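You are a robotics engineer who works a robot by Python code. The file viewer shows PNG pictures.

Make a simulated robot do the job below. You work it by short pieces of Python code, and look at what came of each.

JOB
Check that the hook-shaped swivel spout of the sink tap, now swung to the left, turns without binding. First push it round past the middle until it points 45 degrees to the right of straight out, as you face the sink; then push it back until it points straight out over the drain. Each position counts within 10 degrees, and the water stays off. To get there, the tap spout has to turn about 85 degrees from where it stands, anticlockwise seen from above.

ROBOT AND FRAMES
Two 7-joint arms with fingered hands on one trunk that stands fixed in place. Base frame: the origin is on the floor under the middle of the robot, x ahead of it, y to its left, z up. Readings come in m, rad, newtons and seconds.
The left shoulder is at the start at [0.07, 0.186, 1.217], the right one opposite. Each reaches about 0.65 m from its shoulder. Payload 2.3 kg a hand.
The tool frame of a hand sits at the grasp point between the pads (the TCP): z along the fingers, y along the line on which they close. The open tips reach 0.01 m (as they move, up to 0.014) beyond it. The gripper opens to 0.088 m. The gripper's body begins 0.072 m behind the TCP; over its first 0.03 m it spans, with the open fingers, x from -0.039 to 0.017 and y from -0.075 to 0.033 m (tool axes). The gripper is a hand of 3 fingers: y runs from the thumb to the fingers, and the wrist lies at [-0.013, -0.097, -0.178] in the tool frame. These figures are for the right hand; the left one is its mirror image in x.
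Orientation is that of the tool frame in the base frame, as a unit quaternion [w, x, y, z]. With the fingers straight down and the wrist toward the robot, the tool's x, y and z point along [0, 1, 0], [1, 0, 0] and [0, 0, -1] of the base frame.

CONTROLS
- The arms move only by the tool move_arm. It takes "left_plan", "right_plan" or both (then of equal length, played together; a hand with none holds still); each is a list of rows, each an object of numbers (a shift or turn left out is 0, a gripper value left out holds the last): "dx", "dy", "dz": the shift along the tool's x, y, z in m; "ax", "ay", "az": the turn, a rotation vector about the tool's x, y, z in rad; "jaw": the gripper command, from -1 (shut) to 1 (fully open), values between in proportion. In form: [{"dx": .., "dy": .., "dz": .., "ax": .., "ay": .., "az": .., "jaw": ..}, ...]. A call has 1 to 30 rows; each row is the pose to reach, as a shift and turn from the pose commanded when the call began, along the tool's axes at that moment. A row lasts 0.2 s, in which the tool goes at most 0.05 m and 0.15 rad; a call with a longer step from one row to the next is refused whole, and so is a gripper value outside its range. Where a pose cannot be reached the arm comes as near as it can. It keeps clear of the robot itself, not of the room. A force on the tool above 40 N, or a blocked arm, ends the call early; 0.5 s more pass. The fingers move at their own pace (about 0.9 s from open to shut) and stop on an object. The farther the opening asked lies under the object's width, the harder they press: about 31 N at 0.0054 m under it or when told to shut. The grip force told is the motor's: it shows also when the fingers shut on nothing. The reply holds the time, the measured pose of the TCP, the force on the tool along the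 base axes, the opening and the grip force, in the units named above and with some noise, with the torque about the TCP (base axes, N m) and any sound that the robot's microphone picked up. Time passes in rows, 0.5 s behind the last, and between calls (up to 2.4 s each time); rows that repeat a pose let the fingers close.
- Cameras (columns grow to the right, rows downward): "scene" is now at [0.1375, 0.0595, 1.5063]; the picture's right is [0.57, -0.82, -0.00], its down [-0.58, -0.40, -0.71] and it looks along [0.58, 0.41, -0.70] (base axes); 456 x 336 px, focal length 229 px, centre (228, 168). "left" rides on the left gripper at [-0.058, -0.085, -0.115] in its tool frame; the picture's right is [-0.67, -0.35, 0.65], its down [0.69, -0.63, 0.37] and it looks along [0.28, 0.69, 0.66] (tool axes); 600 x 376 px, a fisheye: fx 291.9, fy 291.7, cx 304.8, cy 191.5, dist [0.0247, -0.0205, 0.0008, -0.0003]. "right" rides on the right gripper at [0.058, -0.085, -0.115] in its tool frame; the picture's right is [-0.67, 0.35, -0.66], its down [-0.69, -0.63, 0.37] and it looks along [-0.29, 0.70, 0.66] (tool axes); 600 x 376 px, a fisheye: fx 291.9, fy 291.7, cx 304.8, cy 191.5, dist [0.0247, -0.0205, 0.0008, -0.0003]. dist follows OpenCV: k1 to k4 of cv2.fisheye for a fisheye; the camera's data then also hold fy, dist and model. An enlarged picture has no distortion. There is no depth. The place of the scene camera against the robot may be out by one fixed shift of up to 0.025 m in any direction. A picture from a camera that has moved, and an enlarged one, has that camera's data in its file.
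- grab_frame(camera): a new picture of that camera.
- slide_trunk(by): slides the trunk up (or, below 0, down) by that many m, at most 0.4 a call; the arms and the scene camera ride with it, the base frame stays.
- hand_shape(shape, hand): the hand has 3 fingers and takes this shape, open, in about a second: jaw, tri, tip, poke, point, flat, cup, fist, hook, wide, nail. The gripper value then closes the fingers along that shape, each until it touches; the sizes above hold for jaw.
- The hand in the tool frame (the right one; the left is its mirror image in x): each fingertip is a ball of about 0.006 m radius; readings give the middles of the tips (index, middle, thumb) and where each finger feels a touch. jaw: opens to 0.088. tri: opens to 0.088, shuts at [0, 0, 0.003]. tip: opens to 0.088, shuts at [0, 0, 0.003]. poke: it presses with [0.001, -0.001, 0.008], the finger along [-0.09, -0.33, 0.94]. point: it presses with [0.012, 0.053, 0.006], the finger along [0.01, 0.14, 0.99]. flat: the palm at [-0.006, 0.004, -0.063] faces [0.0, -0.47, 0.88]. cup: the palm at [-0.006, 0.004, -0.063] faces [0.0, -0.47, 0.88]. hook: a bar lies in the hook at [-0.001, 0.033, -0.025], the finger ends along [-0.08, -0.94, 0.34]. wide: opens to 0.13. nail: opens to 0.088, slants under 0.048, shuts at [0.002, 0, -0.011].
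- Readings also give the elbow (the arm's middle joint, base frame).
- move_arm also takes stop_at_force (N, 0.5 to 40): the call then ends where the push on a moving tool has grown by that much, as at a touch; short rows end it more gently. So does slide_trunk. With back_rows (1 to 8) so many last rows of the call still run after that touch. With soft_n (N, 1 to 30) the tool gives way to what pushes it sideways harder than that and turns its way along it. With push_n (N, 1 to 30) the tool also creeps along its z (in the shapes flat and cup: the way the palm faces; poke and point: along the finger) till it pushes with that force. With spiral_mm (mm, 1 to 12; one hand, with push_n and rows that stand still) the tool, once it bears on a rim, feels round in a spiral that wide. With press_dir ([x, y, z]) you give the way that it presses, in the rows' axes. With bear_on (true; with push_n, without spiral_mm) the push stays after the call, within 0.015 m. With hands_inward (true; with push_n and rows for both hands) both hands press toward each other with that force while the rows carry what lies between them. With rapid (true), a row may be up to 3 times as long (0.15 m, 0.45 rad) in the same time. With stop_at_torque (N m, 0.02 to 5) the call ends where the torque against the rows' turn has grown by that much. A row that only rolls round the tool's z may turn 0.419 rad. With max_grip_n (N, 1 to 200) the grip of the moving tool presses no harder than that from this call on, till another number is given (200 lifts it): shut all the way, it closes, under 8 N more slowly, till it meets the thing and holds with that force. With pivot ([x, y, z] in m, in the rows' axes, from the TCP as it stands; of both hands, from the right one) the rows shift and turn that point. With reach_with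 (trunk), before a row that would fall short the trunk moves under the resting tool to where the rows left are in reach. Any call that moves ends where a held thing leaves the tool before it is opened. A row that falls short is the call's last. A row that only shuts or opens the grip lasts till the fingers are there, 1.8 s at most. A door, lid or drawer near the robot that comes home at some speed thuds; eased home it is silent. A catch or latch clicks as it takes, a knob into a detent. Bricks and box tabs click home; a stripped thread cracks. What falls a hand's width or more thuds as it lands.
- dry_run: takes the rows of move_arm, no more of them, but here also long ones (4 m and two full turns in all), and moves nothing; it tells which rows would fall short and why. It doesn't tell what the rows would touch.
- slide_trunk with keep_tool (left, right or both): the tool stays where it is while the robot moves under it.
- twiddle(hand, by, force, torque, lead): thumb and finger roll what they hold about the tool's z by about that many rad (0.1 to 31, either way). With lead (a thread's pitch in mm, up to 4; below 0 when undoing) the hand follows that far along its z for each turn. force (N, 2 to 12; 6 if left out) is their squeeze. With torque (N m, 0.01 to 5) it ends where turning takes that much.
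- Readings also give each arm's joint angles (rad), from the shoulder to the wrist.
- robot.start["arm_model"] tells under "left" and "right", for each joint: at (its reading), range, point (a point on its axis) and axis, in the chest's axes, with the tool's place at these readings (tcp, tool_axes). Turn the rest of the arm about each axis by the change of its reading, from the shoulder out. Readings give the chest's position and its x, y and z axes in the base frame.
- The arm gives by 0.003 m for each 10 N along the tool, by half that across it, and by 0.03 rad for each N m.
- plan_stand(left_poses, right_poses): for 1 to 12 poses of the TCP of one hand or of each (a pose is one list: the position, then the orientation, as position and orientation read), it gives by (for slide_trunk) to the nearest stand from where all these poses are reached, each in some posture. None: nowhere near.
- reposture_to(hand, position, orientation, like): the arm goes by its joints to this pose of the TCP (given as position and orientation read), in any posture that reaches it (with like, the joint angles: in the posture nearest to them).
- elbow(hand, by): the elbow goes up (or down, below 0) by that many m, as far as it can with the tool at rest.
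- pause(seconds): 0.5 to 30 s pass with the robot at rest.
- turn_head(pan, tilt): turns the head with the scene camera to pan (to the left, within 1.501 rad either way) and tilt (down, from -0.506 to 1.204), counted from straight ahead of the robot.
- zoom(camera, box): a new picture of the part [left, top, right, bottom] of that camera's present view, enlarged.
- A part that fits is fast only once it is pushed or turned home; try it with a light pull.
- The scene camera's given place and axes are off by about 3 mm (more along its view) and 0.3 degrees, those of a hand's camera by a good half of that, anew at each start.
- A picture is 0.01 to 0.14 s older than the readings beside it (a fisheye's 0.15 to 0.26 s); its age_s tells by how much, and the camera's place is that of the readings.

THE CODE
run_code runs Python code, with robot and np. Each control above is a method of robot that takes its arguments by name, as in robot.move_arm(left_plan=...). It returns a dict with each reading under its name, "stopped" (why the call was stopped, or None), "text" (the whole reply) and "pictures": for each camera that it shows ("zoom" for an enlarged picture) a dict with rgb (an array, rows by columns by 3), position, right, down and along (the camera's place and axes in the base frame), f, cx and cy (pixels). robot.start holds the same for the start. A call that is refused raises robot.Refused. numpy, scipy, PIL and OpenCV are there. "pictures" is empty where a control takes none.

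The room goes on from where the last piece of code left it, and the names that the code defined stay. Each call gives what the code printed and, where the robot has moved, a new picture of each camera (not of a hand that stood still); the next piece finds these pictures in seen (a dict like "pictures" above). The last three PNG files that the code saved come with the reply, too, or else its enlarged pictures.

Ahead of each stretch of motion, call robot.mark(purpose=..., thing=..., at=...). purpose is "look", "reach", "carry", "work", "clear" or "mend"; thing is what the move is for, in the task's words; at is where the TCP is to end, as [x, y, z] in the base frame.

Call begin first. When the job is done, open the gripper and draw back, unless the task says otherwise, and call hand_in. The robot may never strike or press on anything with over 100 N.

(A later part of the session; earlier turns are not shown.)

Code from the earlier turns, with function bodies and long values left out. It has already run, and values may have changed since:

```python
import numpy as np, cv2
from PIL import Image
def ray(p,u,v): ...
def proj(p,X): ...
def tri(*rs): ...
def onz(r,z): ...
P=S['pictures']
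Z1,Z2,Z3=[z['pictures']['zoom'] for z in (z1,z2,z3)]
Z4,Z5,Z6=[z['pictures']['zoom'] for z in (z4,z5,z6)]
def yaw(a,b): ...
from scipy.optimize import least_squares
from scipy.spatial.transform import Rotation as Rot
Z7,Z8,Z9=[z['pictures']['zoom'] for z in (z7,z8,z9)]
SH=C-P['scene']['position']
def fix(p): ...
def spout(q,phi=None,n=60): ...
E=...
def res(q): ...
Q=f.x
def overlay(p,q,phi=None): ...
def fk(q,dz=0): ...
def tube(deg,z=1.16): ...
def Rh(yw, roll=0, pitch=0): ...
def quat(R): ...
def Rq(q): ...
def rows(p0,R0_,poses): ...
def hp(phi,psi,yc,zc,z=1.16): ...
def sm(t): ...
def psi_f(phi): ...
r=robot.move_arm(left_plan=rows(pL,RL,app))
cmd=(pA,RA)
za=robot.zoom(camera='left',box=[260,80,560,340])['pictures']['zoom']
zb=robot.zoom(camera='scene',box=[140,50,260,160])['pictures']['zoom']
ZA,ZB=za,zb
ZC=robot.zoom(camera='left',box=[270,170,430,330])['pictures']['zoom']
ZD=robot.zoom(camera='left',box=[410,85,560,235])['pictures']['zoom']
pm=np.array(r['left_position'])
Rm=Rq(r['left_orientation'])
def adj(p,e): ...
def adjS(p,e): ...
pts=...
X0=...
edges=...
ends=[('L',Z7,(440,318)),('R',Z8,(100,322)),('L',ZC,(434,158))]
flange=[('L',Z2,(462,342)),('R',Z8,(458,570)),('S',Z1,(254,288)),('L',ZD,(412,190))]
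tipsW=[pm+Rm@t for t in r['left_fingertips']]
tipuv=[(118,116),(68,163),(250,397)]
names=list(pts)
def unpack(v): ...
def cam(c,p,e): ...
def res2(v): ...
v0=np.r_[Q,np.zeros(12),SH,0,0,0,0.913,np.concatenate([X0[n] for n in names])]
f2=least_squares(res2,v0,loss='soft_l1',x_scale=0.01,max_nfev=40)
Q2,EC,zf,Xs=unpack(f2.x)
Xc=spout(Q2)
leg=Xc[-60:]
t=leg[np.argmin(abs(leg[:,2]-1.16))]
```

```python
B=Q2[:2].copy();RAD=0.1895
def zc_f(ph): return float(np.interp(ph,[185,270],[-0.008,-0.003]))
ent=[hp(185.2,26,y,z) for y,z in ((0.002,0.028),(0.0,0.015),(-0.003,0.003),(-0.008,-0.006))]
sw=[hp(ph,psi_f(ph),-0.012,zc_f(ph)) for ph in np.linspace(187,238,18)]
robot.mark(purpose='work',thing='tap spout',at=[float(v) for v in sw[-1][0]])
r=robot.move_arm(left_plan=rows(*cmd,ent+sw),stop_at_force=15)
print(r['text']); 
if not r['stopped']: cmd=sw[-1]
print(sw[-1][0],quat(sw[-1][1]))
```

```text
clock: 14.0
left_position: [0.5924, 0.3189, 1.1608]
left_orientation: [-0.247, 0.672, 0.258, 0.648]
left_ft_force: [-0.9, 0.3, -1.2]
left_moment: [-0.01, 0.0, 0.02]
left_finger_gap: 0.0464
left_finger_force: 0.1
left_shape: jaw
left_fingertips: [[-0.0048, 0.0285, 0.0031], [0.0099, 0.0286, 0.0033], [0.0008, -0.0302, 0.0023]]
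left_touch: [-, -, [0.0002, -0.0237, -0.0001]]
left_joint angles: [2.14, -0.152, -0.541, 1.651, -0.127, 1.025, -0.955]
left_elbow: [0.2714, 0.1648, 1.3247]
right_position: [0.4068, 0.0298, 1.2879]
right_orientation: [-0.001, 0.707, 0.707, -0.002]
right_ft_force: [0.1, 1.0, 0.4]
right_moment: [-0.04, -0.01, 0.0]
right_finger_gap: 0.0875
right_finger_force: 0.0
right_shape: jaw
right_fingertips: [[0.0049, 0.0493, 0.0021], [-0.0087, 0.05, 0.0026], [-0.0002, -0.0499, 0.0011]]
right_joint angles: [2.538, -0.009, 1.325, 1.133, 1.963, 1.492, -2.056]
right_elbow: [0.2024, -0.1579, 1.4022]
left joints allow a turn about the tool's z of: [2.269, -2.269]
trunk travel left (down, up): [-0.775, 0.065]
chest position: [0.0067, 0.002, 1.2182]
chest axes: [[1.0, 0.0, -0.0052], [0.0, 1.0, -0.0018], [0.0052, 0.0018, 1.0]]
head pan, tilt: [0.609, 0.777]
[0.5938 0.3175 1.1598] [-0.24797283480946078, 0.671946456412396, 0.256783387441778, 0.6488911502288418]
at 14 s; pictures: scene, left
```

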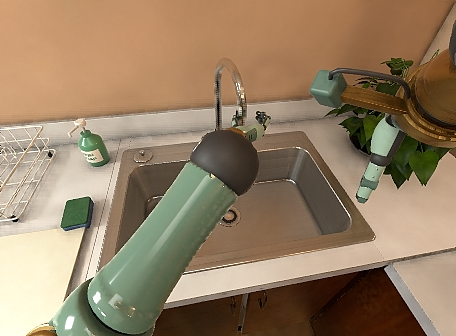

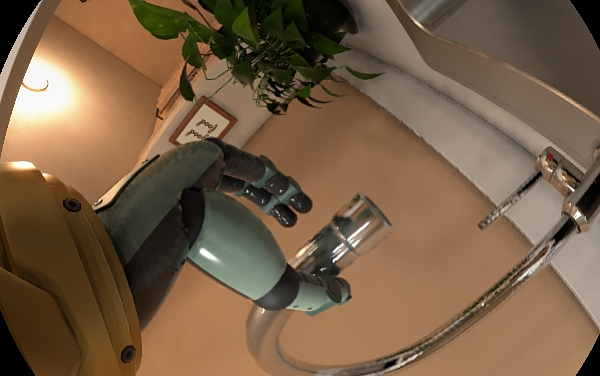

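```python
ZE=robot.zoom(camera='right',box=[60,0,220,90])['pictures']['zoom']
ZF=robot.zoom(camera='left',box=[290,170,420,300])['pictures']['zoom']
Image.fromarray(overlay(cam('R',ZE,EC),Q2,np.radians(238))).save('a.png')
Image.fromarray(overlay(cam('L',ZF,EC),Q2,np.radians(238))).save('b.png')
Image.fromarray(cv2.resize(overlay(cam('L',seen['left'],EC),Q2,np.radians(238)),None,fx=1.6,fy=1.6)).save('c.png')
```

```text
at 14 s; pictures: a.png, b.png, c.png
```

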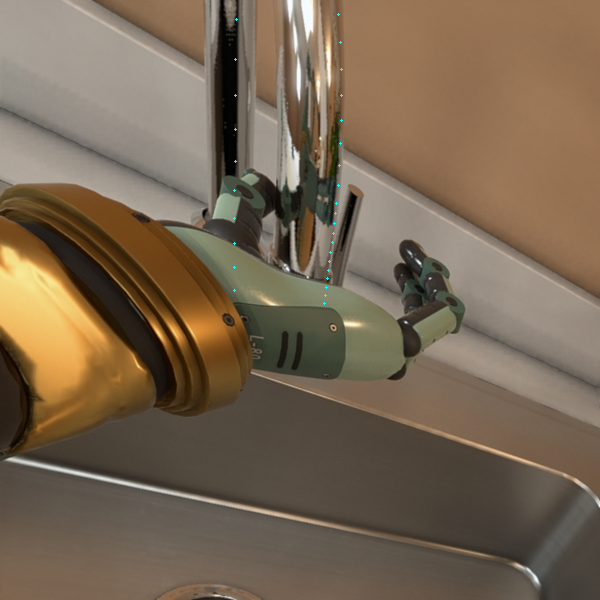

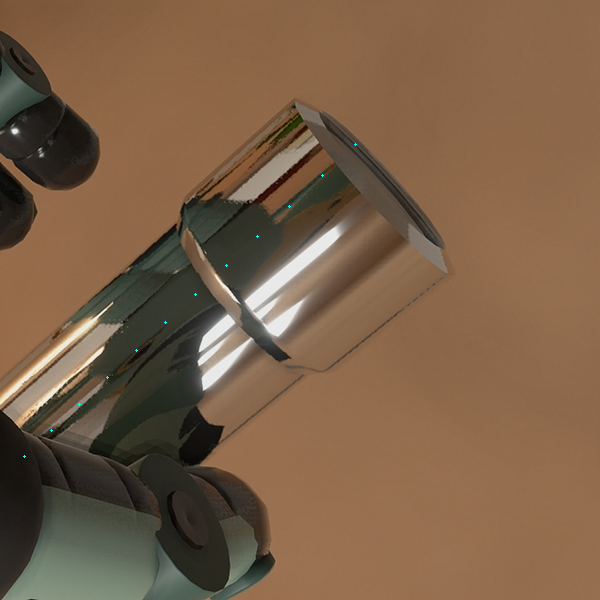

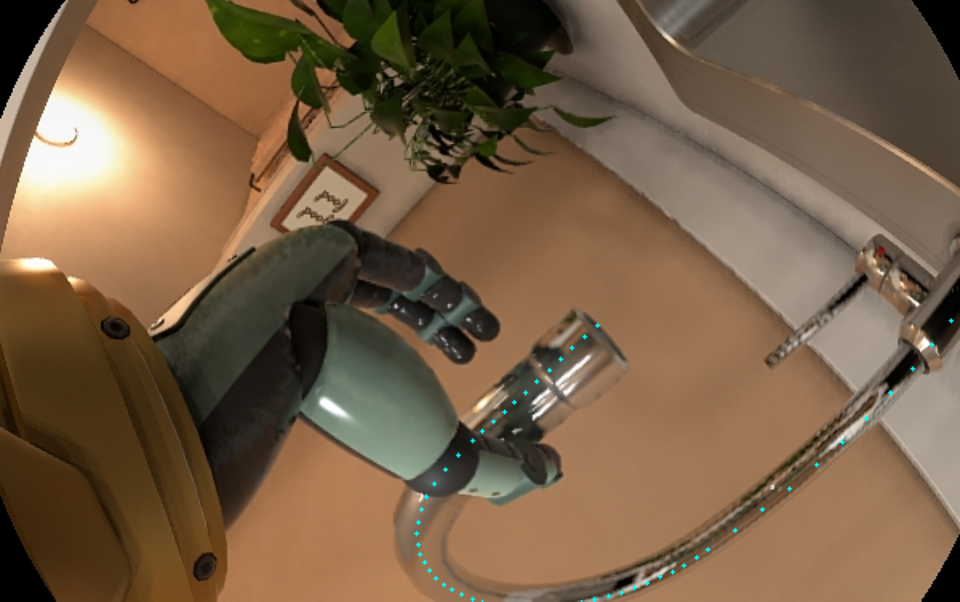

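```python
obs2=[('R',ZE,[(276,20),(278,130),(274,230),(343,20),(342,130),(335,230),(205,20),(210,150),(254,20),(252,150)]),
('L',ZF,[(100,295),(5,392),(300,375),(215,455)]),
('L',seen['left'],[(560/1.6,570/1.6),(700/1.6,520/1.6),(800/1.6,452/1.6),(895/1.6,348/1.6),(917/1.6,375/1.6),(445/1.6,540/1.6),(395/1.6,535/1.6)])]
ends2=[('L',ZF,(373,185))]
pts['lever']+=[('R',ZE,(355,190)),('L',seen['left'],(770/1.6,363/1.6))]
def extra(q,e,ph,obs,ends):
    X=spout(q,ph,n=120);out=[]
    for c,p,l in obs:
        pc=cam(c,p,e)
        for uv in l:
            o,d=ray(pc,*uv);out.append((np.linalg.norm(np.cross(X-o,d),axis=1).min()-q[5])/0.001)
    for c,p,uv in ends:
        o,d=ray(cam(c,p,e),*uv);out+=list(np.cross(X[-1]-o,d)/0.0015)
    return np.array(out)
def res3(v):
    q,e,_,_=unpack(v[:-1]); return np.r_[res2(v[:-1]),extra(q,e,v[-1],obs2,ends2)]
f3=least_squares(res3,np.r_[f2.x,np.radians(236)],loss='soft_l1',x_scale=0.01,max_nfev=40)
Q3,EC,zf,Xs=unpack(f3.x[:-1]);ph=f3.x[-1];print(Q3,np.degrees([Q3[2],ph]),EC,zf,np.sqrt(np.mean(f3.fun**2)),np.round(f3.fun[-24:],1))
pm=np.array(r['left_position']);Rm=Rq(r['left_orientation'])
Xc=spout(Q3,ph);leg=Xc[-60:];t=leg[np.argmin(abs(leg[:,2]-1.16))];print(t,np.linalg.norm(t[:2]-Q3[:2]),Rm.T@(t-pm),cmd[1].T@(t-cmd[0]))
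print('to drain',yaw(Q3[:2],Xs['drain'][:2])%360)
```

```text
[ 0.689   0.4849  3.2323  1.171   0.0959  0.011   0.0553 -0.055 ] [185.1946 234.7251] {'L': array([ 0.0027,  0.0007, -0.0049,  0.0045,  0.0015, -0.0007]), 'R': array([ 0.0006,  0.002 , -0.0013, -0.0021,  0.0022,  0.0006]), 'S': array([-0.0059, -0.0017, -0.0111, -0.0016,  0.0011, -0.0007])} 0.9156165375556938 1.191143948720889 [ 0.1  0.2  0.2 -0.3 -0.5  0.2  1.3  0.3 -2.6 -1.9  0.3 -0.  -0.7 -0.3
  7.8  2.3 -3.5  0.4  0.  -1.7 -0.3  0.  -0.7  0.5]
[0.5779 0.3277 1.1604] 0.19253244026785607 [-0.0005 -0.0162 -0.005 ] [ 0.0004 -0.0182 -0.0051]
to drain 224.93658744367642
at 14 s; pictures: none, as the robot has not moved
```

```python
B=np.array([0.687,0.4845]);RAD=0.1915
sw2=[hp(ph,np.interp(ph,[236,270],[41.8,38]),-0.016,np.interp(ph,[236,270],[-0.005,-0.002])) for ph in np.linspace(238.5,270,12)]
print(cmd[0],sw2[0][0],sw2[-1][0])
d=robot.dry_run(left_plan=rows(*cmd,sw2))['text'];print(d)
if d.startswith('every'):
    robot.mark(purpose='work',thing='tap spout',at=[float(v) for v in sw2[-1][0]])
    r=robot.move_arm(left_plan=rows(*cmd,sw2),stop_at_force=15)
    print(r['text'])
    if not r['stopped']: cmd=sw2[-1]
    ZG=robot.zoom(camera='right',box=[70,0,230,90])['pictures']['zoom']
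    ZH=robot.zoom(camera='scene',box=[190,45,310,160])['pictures']['zoom']
    ZI=robot.zoom(camera='left',box=[290,170,420,300])['pictures']['zoom']
    Image.fromarray(overlay(cam('R',ZG,EC),Q3,np.radians(270))).save('a.png')
    Image.fromarray(cv2.resize(overlay(cam('S',ZH,EC),Q3,np.radians(270)),None,fx=2,fy=2)).save('b.png')
    Image.fromarray(overlay(cam('L',ZI,EC),Q3,np.radians(270))).save('c.png')
```

```text
[0.5938 0.3175 1.1598] [0.6011 0.3124 1.1598] [0.6984 0.2816 1.1599]
every row is in reach
left fingertips at the last pose, as now bent (base frame): [[0.717, 0.261, 1.155], [0.718, 0.262, 1.169], [0.681, 0.308, 1.16]]
clock: 19.1
left_position: [0.7, 0.2822, 1.1591]
left_orientation: [-0.225, 0.679, 0.237, 0.657]
left_ft_force: [-1.5, 1.1, -0.5]
left_moment: [0.01, -0.02, 0.0]
left_finger_gap: 0.0468
left_finger_force: 0.0
left_shape: jaw
left_fingertips: [[-0.0048, 0.0285, 0.0031], [0.0099, 0.0286, 0.0033], [0.0, -0.0288, 0.0037]]
left_touch: [-, -, [0.0004, -0.024, 0.0027]]
left_joint angles: [1.778, -0.017, -0.506, 0.693, -0.161, 0.48, -0.908]
left_elbow: [0.2978, 0.1959, 1.2441]
right_position: [0.4067, 0.0297, 1.2881]
right_orientation: [-0.001, 0.707, 0.707, -0.002]
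right_ft_force: [0.0, 0.0, 0.2]
right_moment: [0.01, -0.01, 0.01]
right_finger_gap: 0.0875
right_finger_force: 0.0
right_shape: jaw
right_fingertips: [[0.0049, 0.0493, 0.0021], [-0.0087, 0.05, 0.0026], [-0.0002, -0.0499, 0.0011]]
right_joint angles: [2.539, -0.007, 1.326, 1.136, 1.965, 1.492, -2.054]
right_elbow: [0.2026, -0.163, 1.4007]
left joints allow a turn about the tool's z of: [0.175, -0.524]
trunk travel left (down, up): [-0.775, 0.065]
chest position: [0.0072, 0.0023, 1.2182]
chest axes: [[1.0, 0.0, -0.0056], [0.0, 1.0, -0.002], [0.0056, 0.002, 1.0]]
head pan, tilt: [0.609, 0.777]
at 19 s; pictures: scene, left, a.png, b.png, c.png
```

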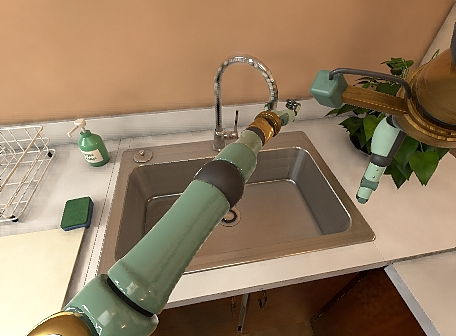

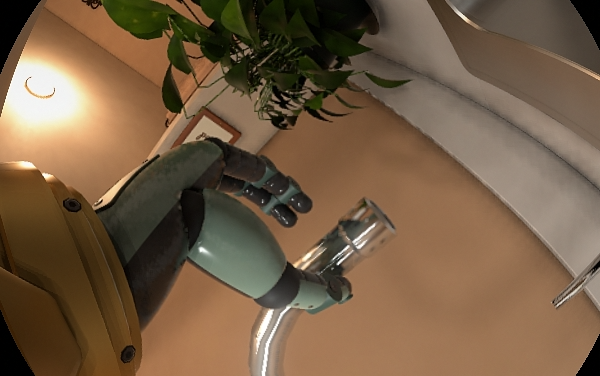

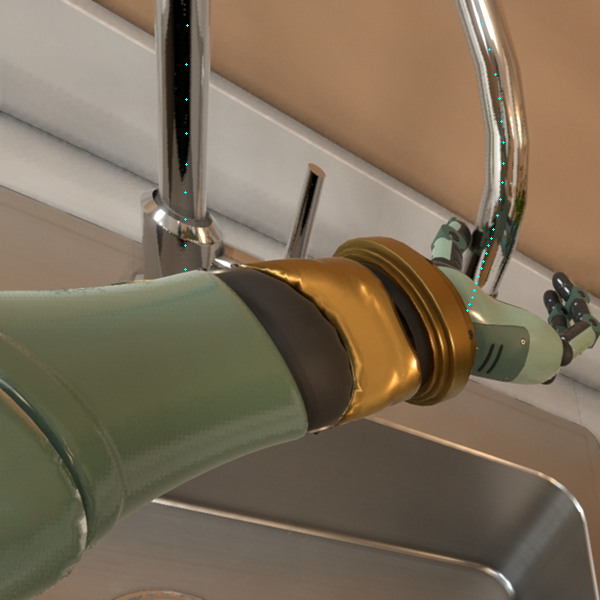

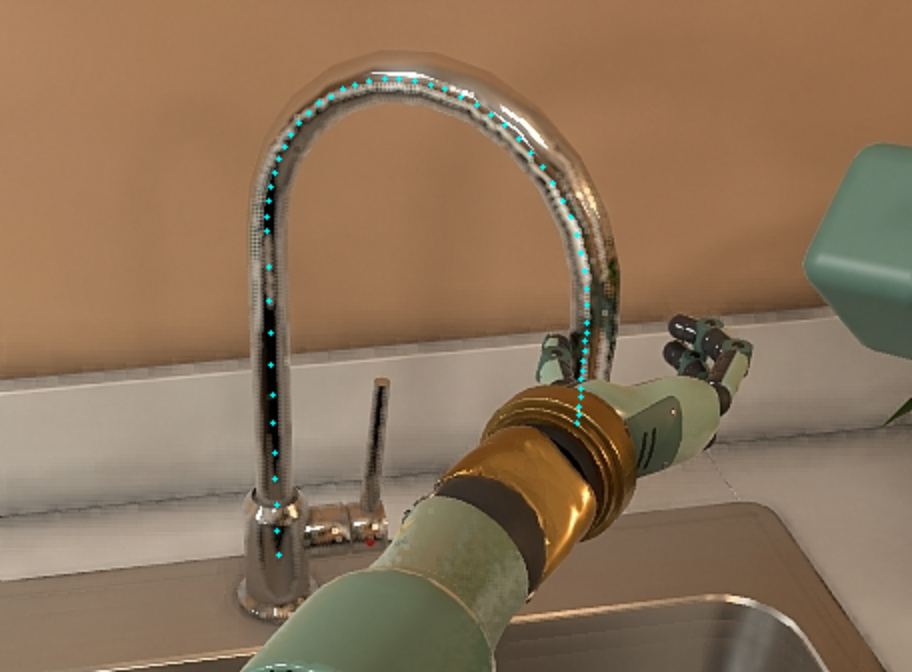

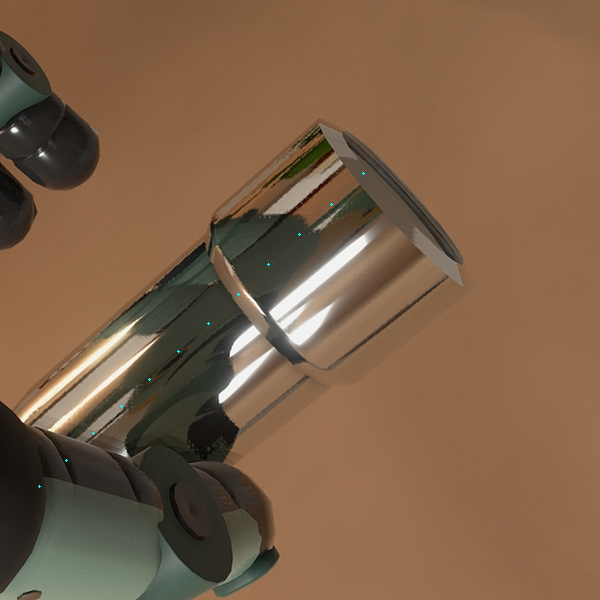

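```python
rev=[hp(271.5,ps,y,z) for ps,y,z in ((40,-0.006,-0.002),(42.5,0.003,-0.006),(45,0.011,-0.009))]
bk=[hp(ph,np.interp(ph,[225,255,270],[40,48,46.5]),0.0155,np.interp(ph,[225,270],[-0.007,-0.010])) for ph in list(np.linspace(269.5,227,16))+[225]]
d=robot.dry_run(left_plan=rows(*cmd,rev+bk))['text'];print(d)
print([round(float(np.linalg.norm(p+R@[0.013,-0.097,-0.178]-[0.0726,0.186,1.218])),3) for p,R in [cmd]+rev+bk[:3]])
if d.startswith('every'):
    robot.mark(purpose='work',thing='tap spout',at=[float(v) for v in bk[-1][0]])
    r=robot.move_arm(left_plan=rows(*cmd,rev+bk),stop_at_force=15)
    print(r['text'])
    if not r['stopped']: cmd=bk[-1]
    print(cmd[0])
    ZG=robot.zoom(camera='right',box=[40,0,200,90])['pictures']['zoom']
    ZH=robot.zoom(camera='scene',box=[165,45,285,160])['pictures']['zoom']
    ZI=robot.zoom(camera='left',box=[250,130,600,376])['pictures']['zoom']
    Image.fromarray(overlay(cam('R',ZG,EC),Q3,np.radians(225))).save('a.png')
    Image.fromarray(cv2.resize(overlay(cam('S',ZH,EC),Q3,np.radians(225)),None,fx=2,fy=2)).save('b.png')
    Image.fromarray(overlay(cam('L',ZI,EC),Q3,np.radians(225))).save('c.png')
```

```text
every row is in reach
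left fingertips at the last pose, as now bent (base frame): [[0.566, 0.346, 1.155], [0.567, 0.346, 1.169], [0.529, 0.39, 1.16]]
[0.433, 0.433, 0.432, 0.431, 0.422, 0.413, 0.404]
clock: 27.0
left_position: [0.5439, 0.3656, 1.1613]
left_orientation: [-0.236, 0.676, 0.247, 0.653]
left_ft_force: [1.0, 0.4, 0.1]
left_moment: [-0.01, 0.02, 0.02]
left_finger_gap: 0.0461
left_finger_force: 0.1
left_shape: jaw
left_fingertips: [[-0.0048, 0.0285, 0.0031], [0.0099, 0.0286, 0.0033], [-0.0002, -0.0297, 0.0023]]
left_touch: [[-0.0048, 0.0243, -0.0002], -, -]
left_joint angles: [2.171, -0.031, -0.668, 1.822, -0.318, 1.281, -0.881]
left_elbow: [0.2701, 0.1933, 1.332]
right_position: [0.4068, 0.0319, 1.287]
right_orientation: [-0.001, 0.707, 0.707, -0.002]
right_ft_force: [-0.5, -0.6, 0.6]
right_moment: [0.01, 0.03, 0.0]
right_finger_gap: 0.0875
right_finger_force: 0.1
right_shape: jaw
right_fingertips: [[0.0049, 0.0493, 0.0021], [-0.0087, 0.05, 0.0026], [-0.0002, -0.0499, 0.0011]]
right_joint angles: [2.539, -0.007, 1.326, 1.134, 1.965, 1.492, -2.056]
right_elbow: [0.2026, -0.163, 1.4007]
left joints allow a turn about the tool's z of: [1.047, -6.283]
trunk travel left (down, up): [-0.775, 0.065]
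chest position: [0.0069, 0.002, 1.2182]
chest axes: [[1.0, 0.0, -0.0054], [0.0, 1.0, -0.0018], [0.0054, 0.0018, 1.0]]
head pan, tilt: [0.609, 0.777]
[0.547  0.3655 1.1598]
at 27 s; pictures: scene, left, a.png, b.png, c.png
```

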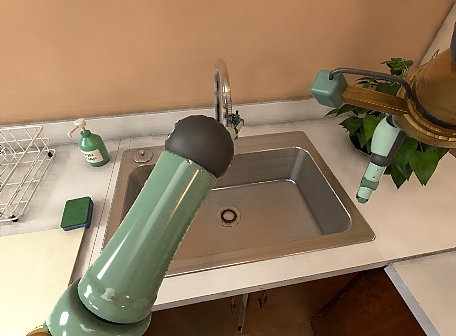

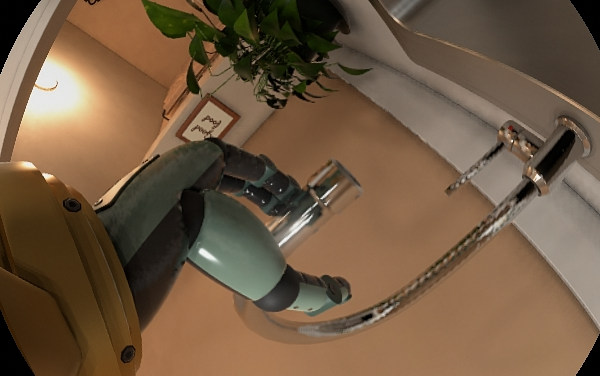

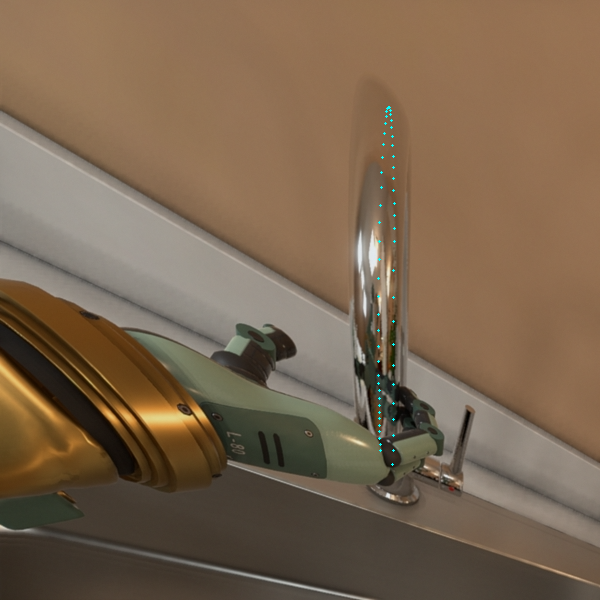

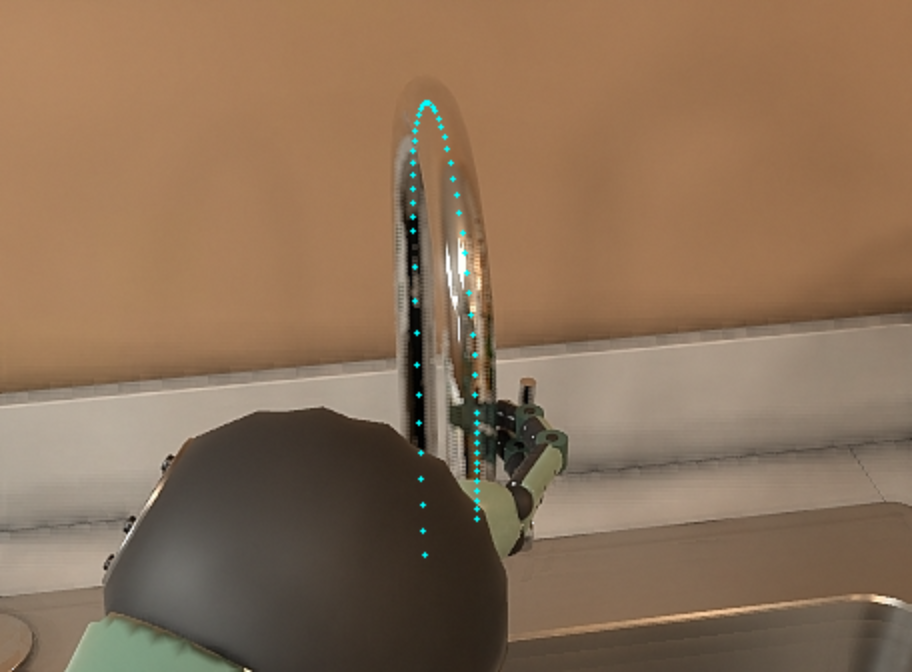

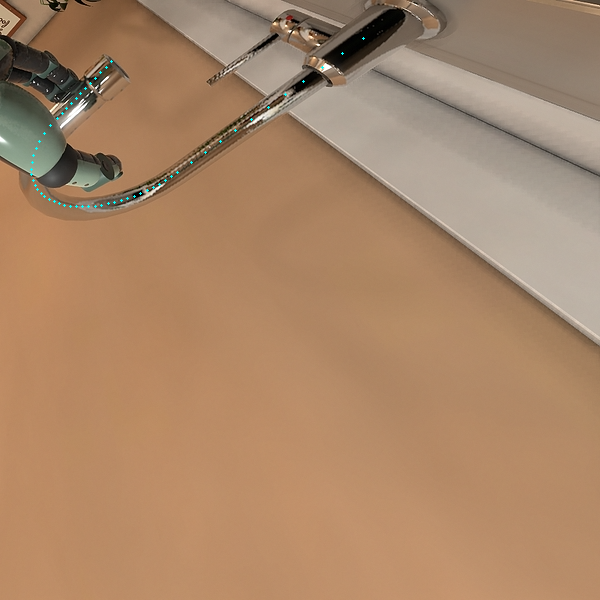

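```python
out=[dict(dy=y,dz=z,jaw=j) for y,z,j in ((0.005,0,0.5),(0.010,-0.003,1),(0.012,-0.012,1),(0.011,-0.028,1),(0.007,-0.048,1),(0.001,-0.068,1),(-0.006,-0.087,1),(-0.012,-0.102,1),(-0.016,-0.111,1),(-0.018,-0.115,1))]
d=robot.dry_run(left_plan=out)['text'];print(d)
if d.startswith('every'):
    end=cmd[0]+cmd[1]@[0,-0.018,-0.115]
    robot.mark(purpose='clear',thing='tap spout',at=[float(v) for v in end])
    r=robot.move_arm(left_plan=out);print(r['text'])
    ZG=robot.zoom(camera='right',box=[40,0,200,90])['pictures']['zoom']
    ZH=robot.zoom(camera='scene',box=[165,45,285,160])['pictures']['zoom']
    ZI=robot.zoom(camera='left',box=[320,60,580,320])['pictures']['zoom']
    Image.fromarray(overlay(cam('R',ZG,EC),Q3,np.radians(225))).save('a.png')
    Image.fromarray(cv2.resize(overlay(cam('S',ZH,EC),Q3,np.radians(225)),None,fx=2,fy=2)).save('b.png')
    Image.fromarray(overlay(cam('L',ZI,EC),Q3,np.radians(225))).save('c.png')
    print('lever tip expected',proj(cam('R',ZG,EC),Xs['lever']),proj(cam('L',ZI,EC),Xs['lever']))
```

```text
every row is in reach
left fingertips at the last pose, as now bent (base frame): [[0.467, 0.285, 1.159], [0.467, 0.286, 1.173], [0.428, 0.33, 1.164]]
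clock: 29.5
left_position: [0.4473, 0.304, 1.1637]
left_orientation: [-0.236, 0.676, 0.247, 0.653]
left_ft_force: [0.4, 0.0, 0.3]
left_moment: [0.03, -0.01, 0.02]
left_finger_gap: 0.0833
left_finger_force: 0.1
left_shape: jaw
left_fingertips: [[-0.0049, 0.0492, 0.002], [0.0083, 0.0503, 0.0032], [0.0004, -0.0501, 0.0011]]
left_joint angles: [2.388, -0.168, -0.552, 2.45, -0.255, 1.616, -1.07]
left_elbow: [0.2391, 0.1615, 1.3691]
right_position: [0.4069, 0.0315, 1.2867]
right_orientation: [-0.001, 0.707, 0.707, -0.002]
right_ft_force: [-0.8, -0.1, 0.5]
right_moment: [0.01, -0.02, 0.0]
right_finger_gap: 0.0875
right_finger_force: 0.1
right_shape: jaw
right_fingertips: [[0.0049, 0.0493, 0.0021], [-0.0087, 0.05, 0.0026], [-0.0002, -0.0499, 0.0011]]
right_joint angles: [2.534, -0.012, 1.325, 1.124, 1.963, 1.492, -2.061]
right_elbow: [0.2026, -0.1575, 1.4027]
left joints allow a turn about the tool's z of: [0.175, -2.967]
trunk travel left (down, up): [-0.775, 0.065]
chest position: [0.0052, 0.0029, 1.2174]
chest axes: [[1.0, 0.0, -0.0045], [0.0, 1.0, -0.0013], [0.0045, 0.0013, 1.0]]
head pan, tilt: [0.609, 0.777]
lever tip expected [470.084  407.2161] [215.91   338.9465]
at 29 s; pictures: scene, left, a.png, b.png, c.png
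```

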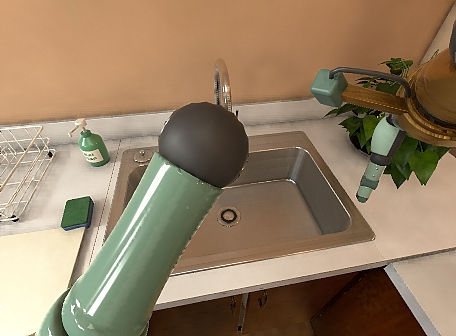

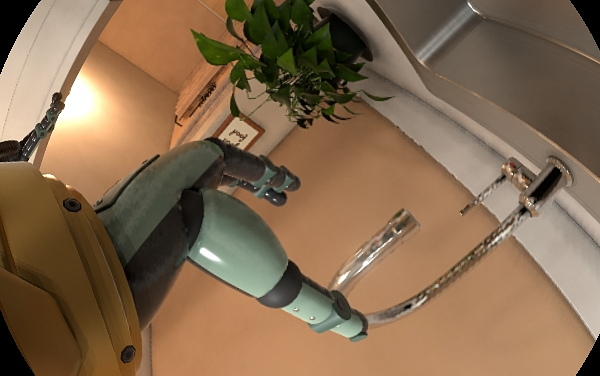

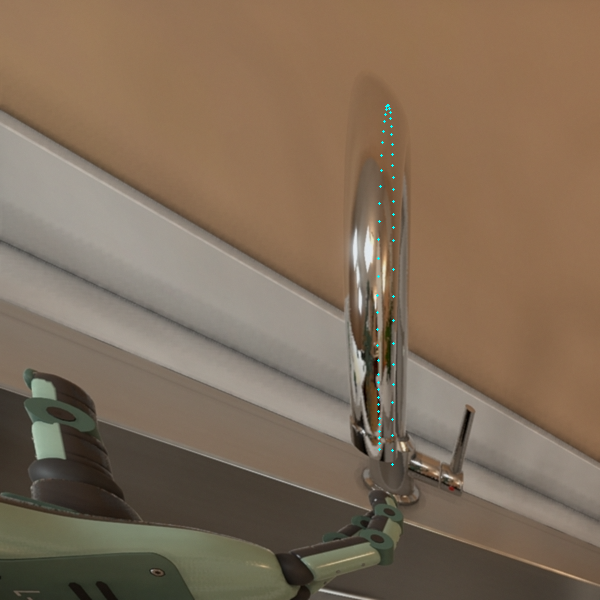

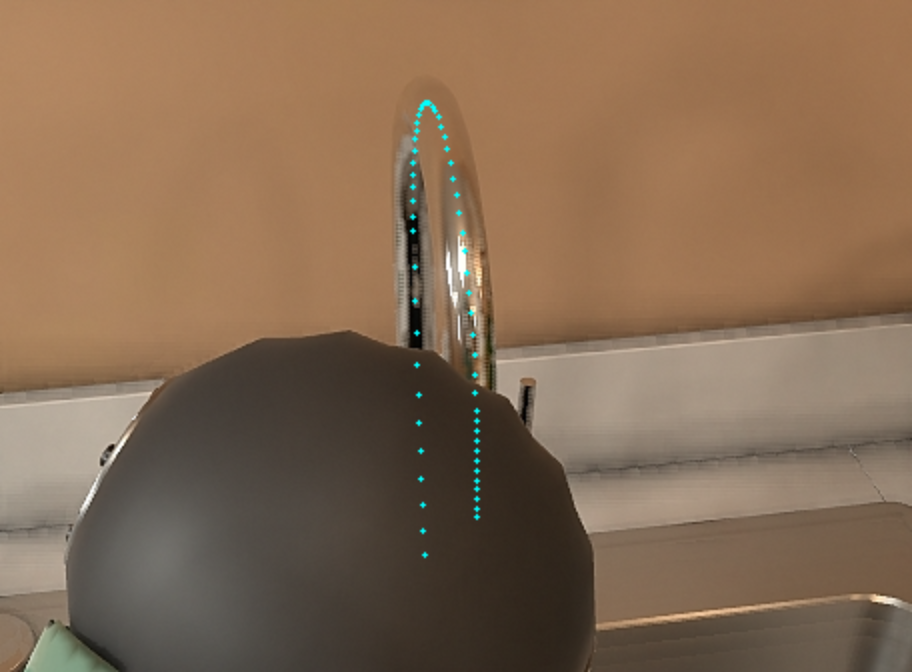

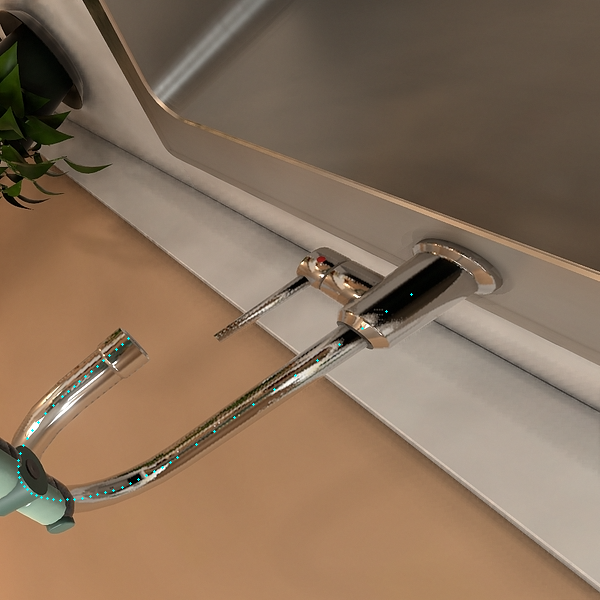

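Request:
hand_in()

```text
Handed in.
```

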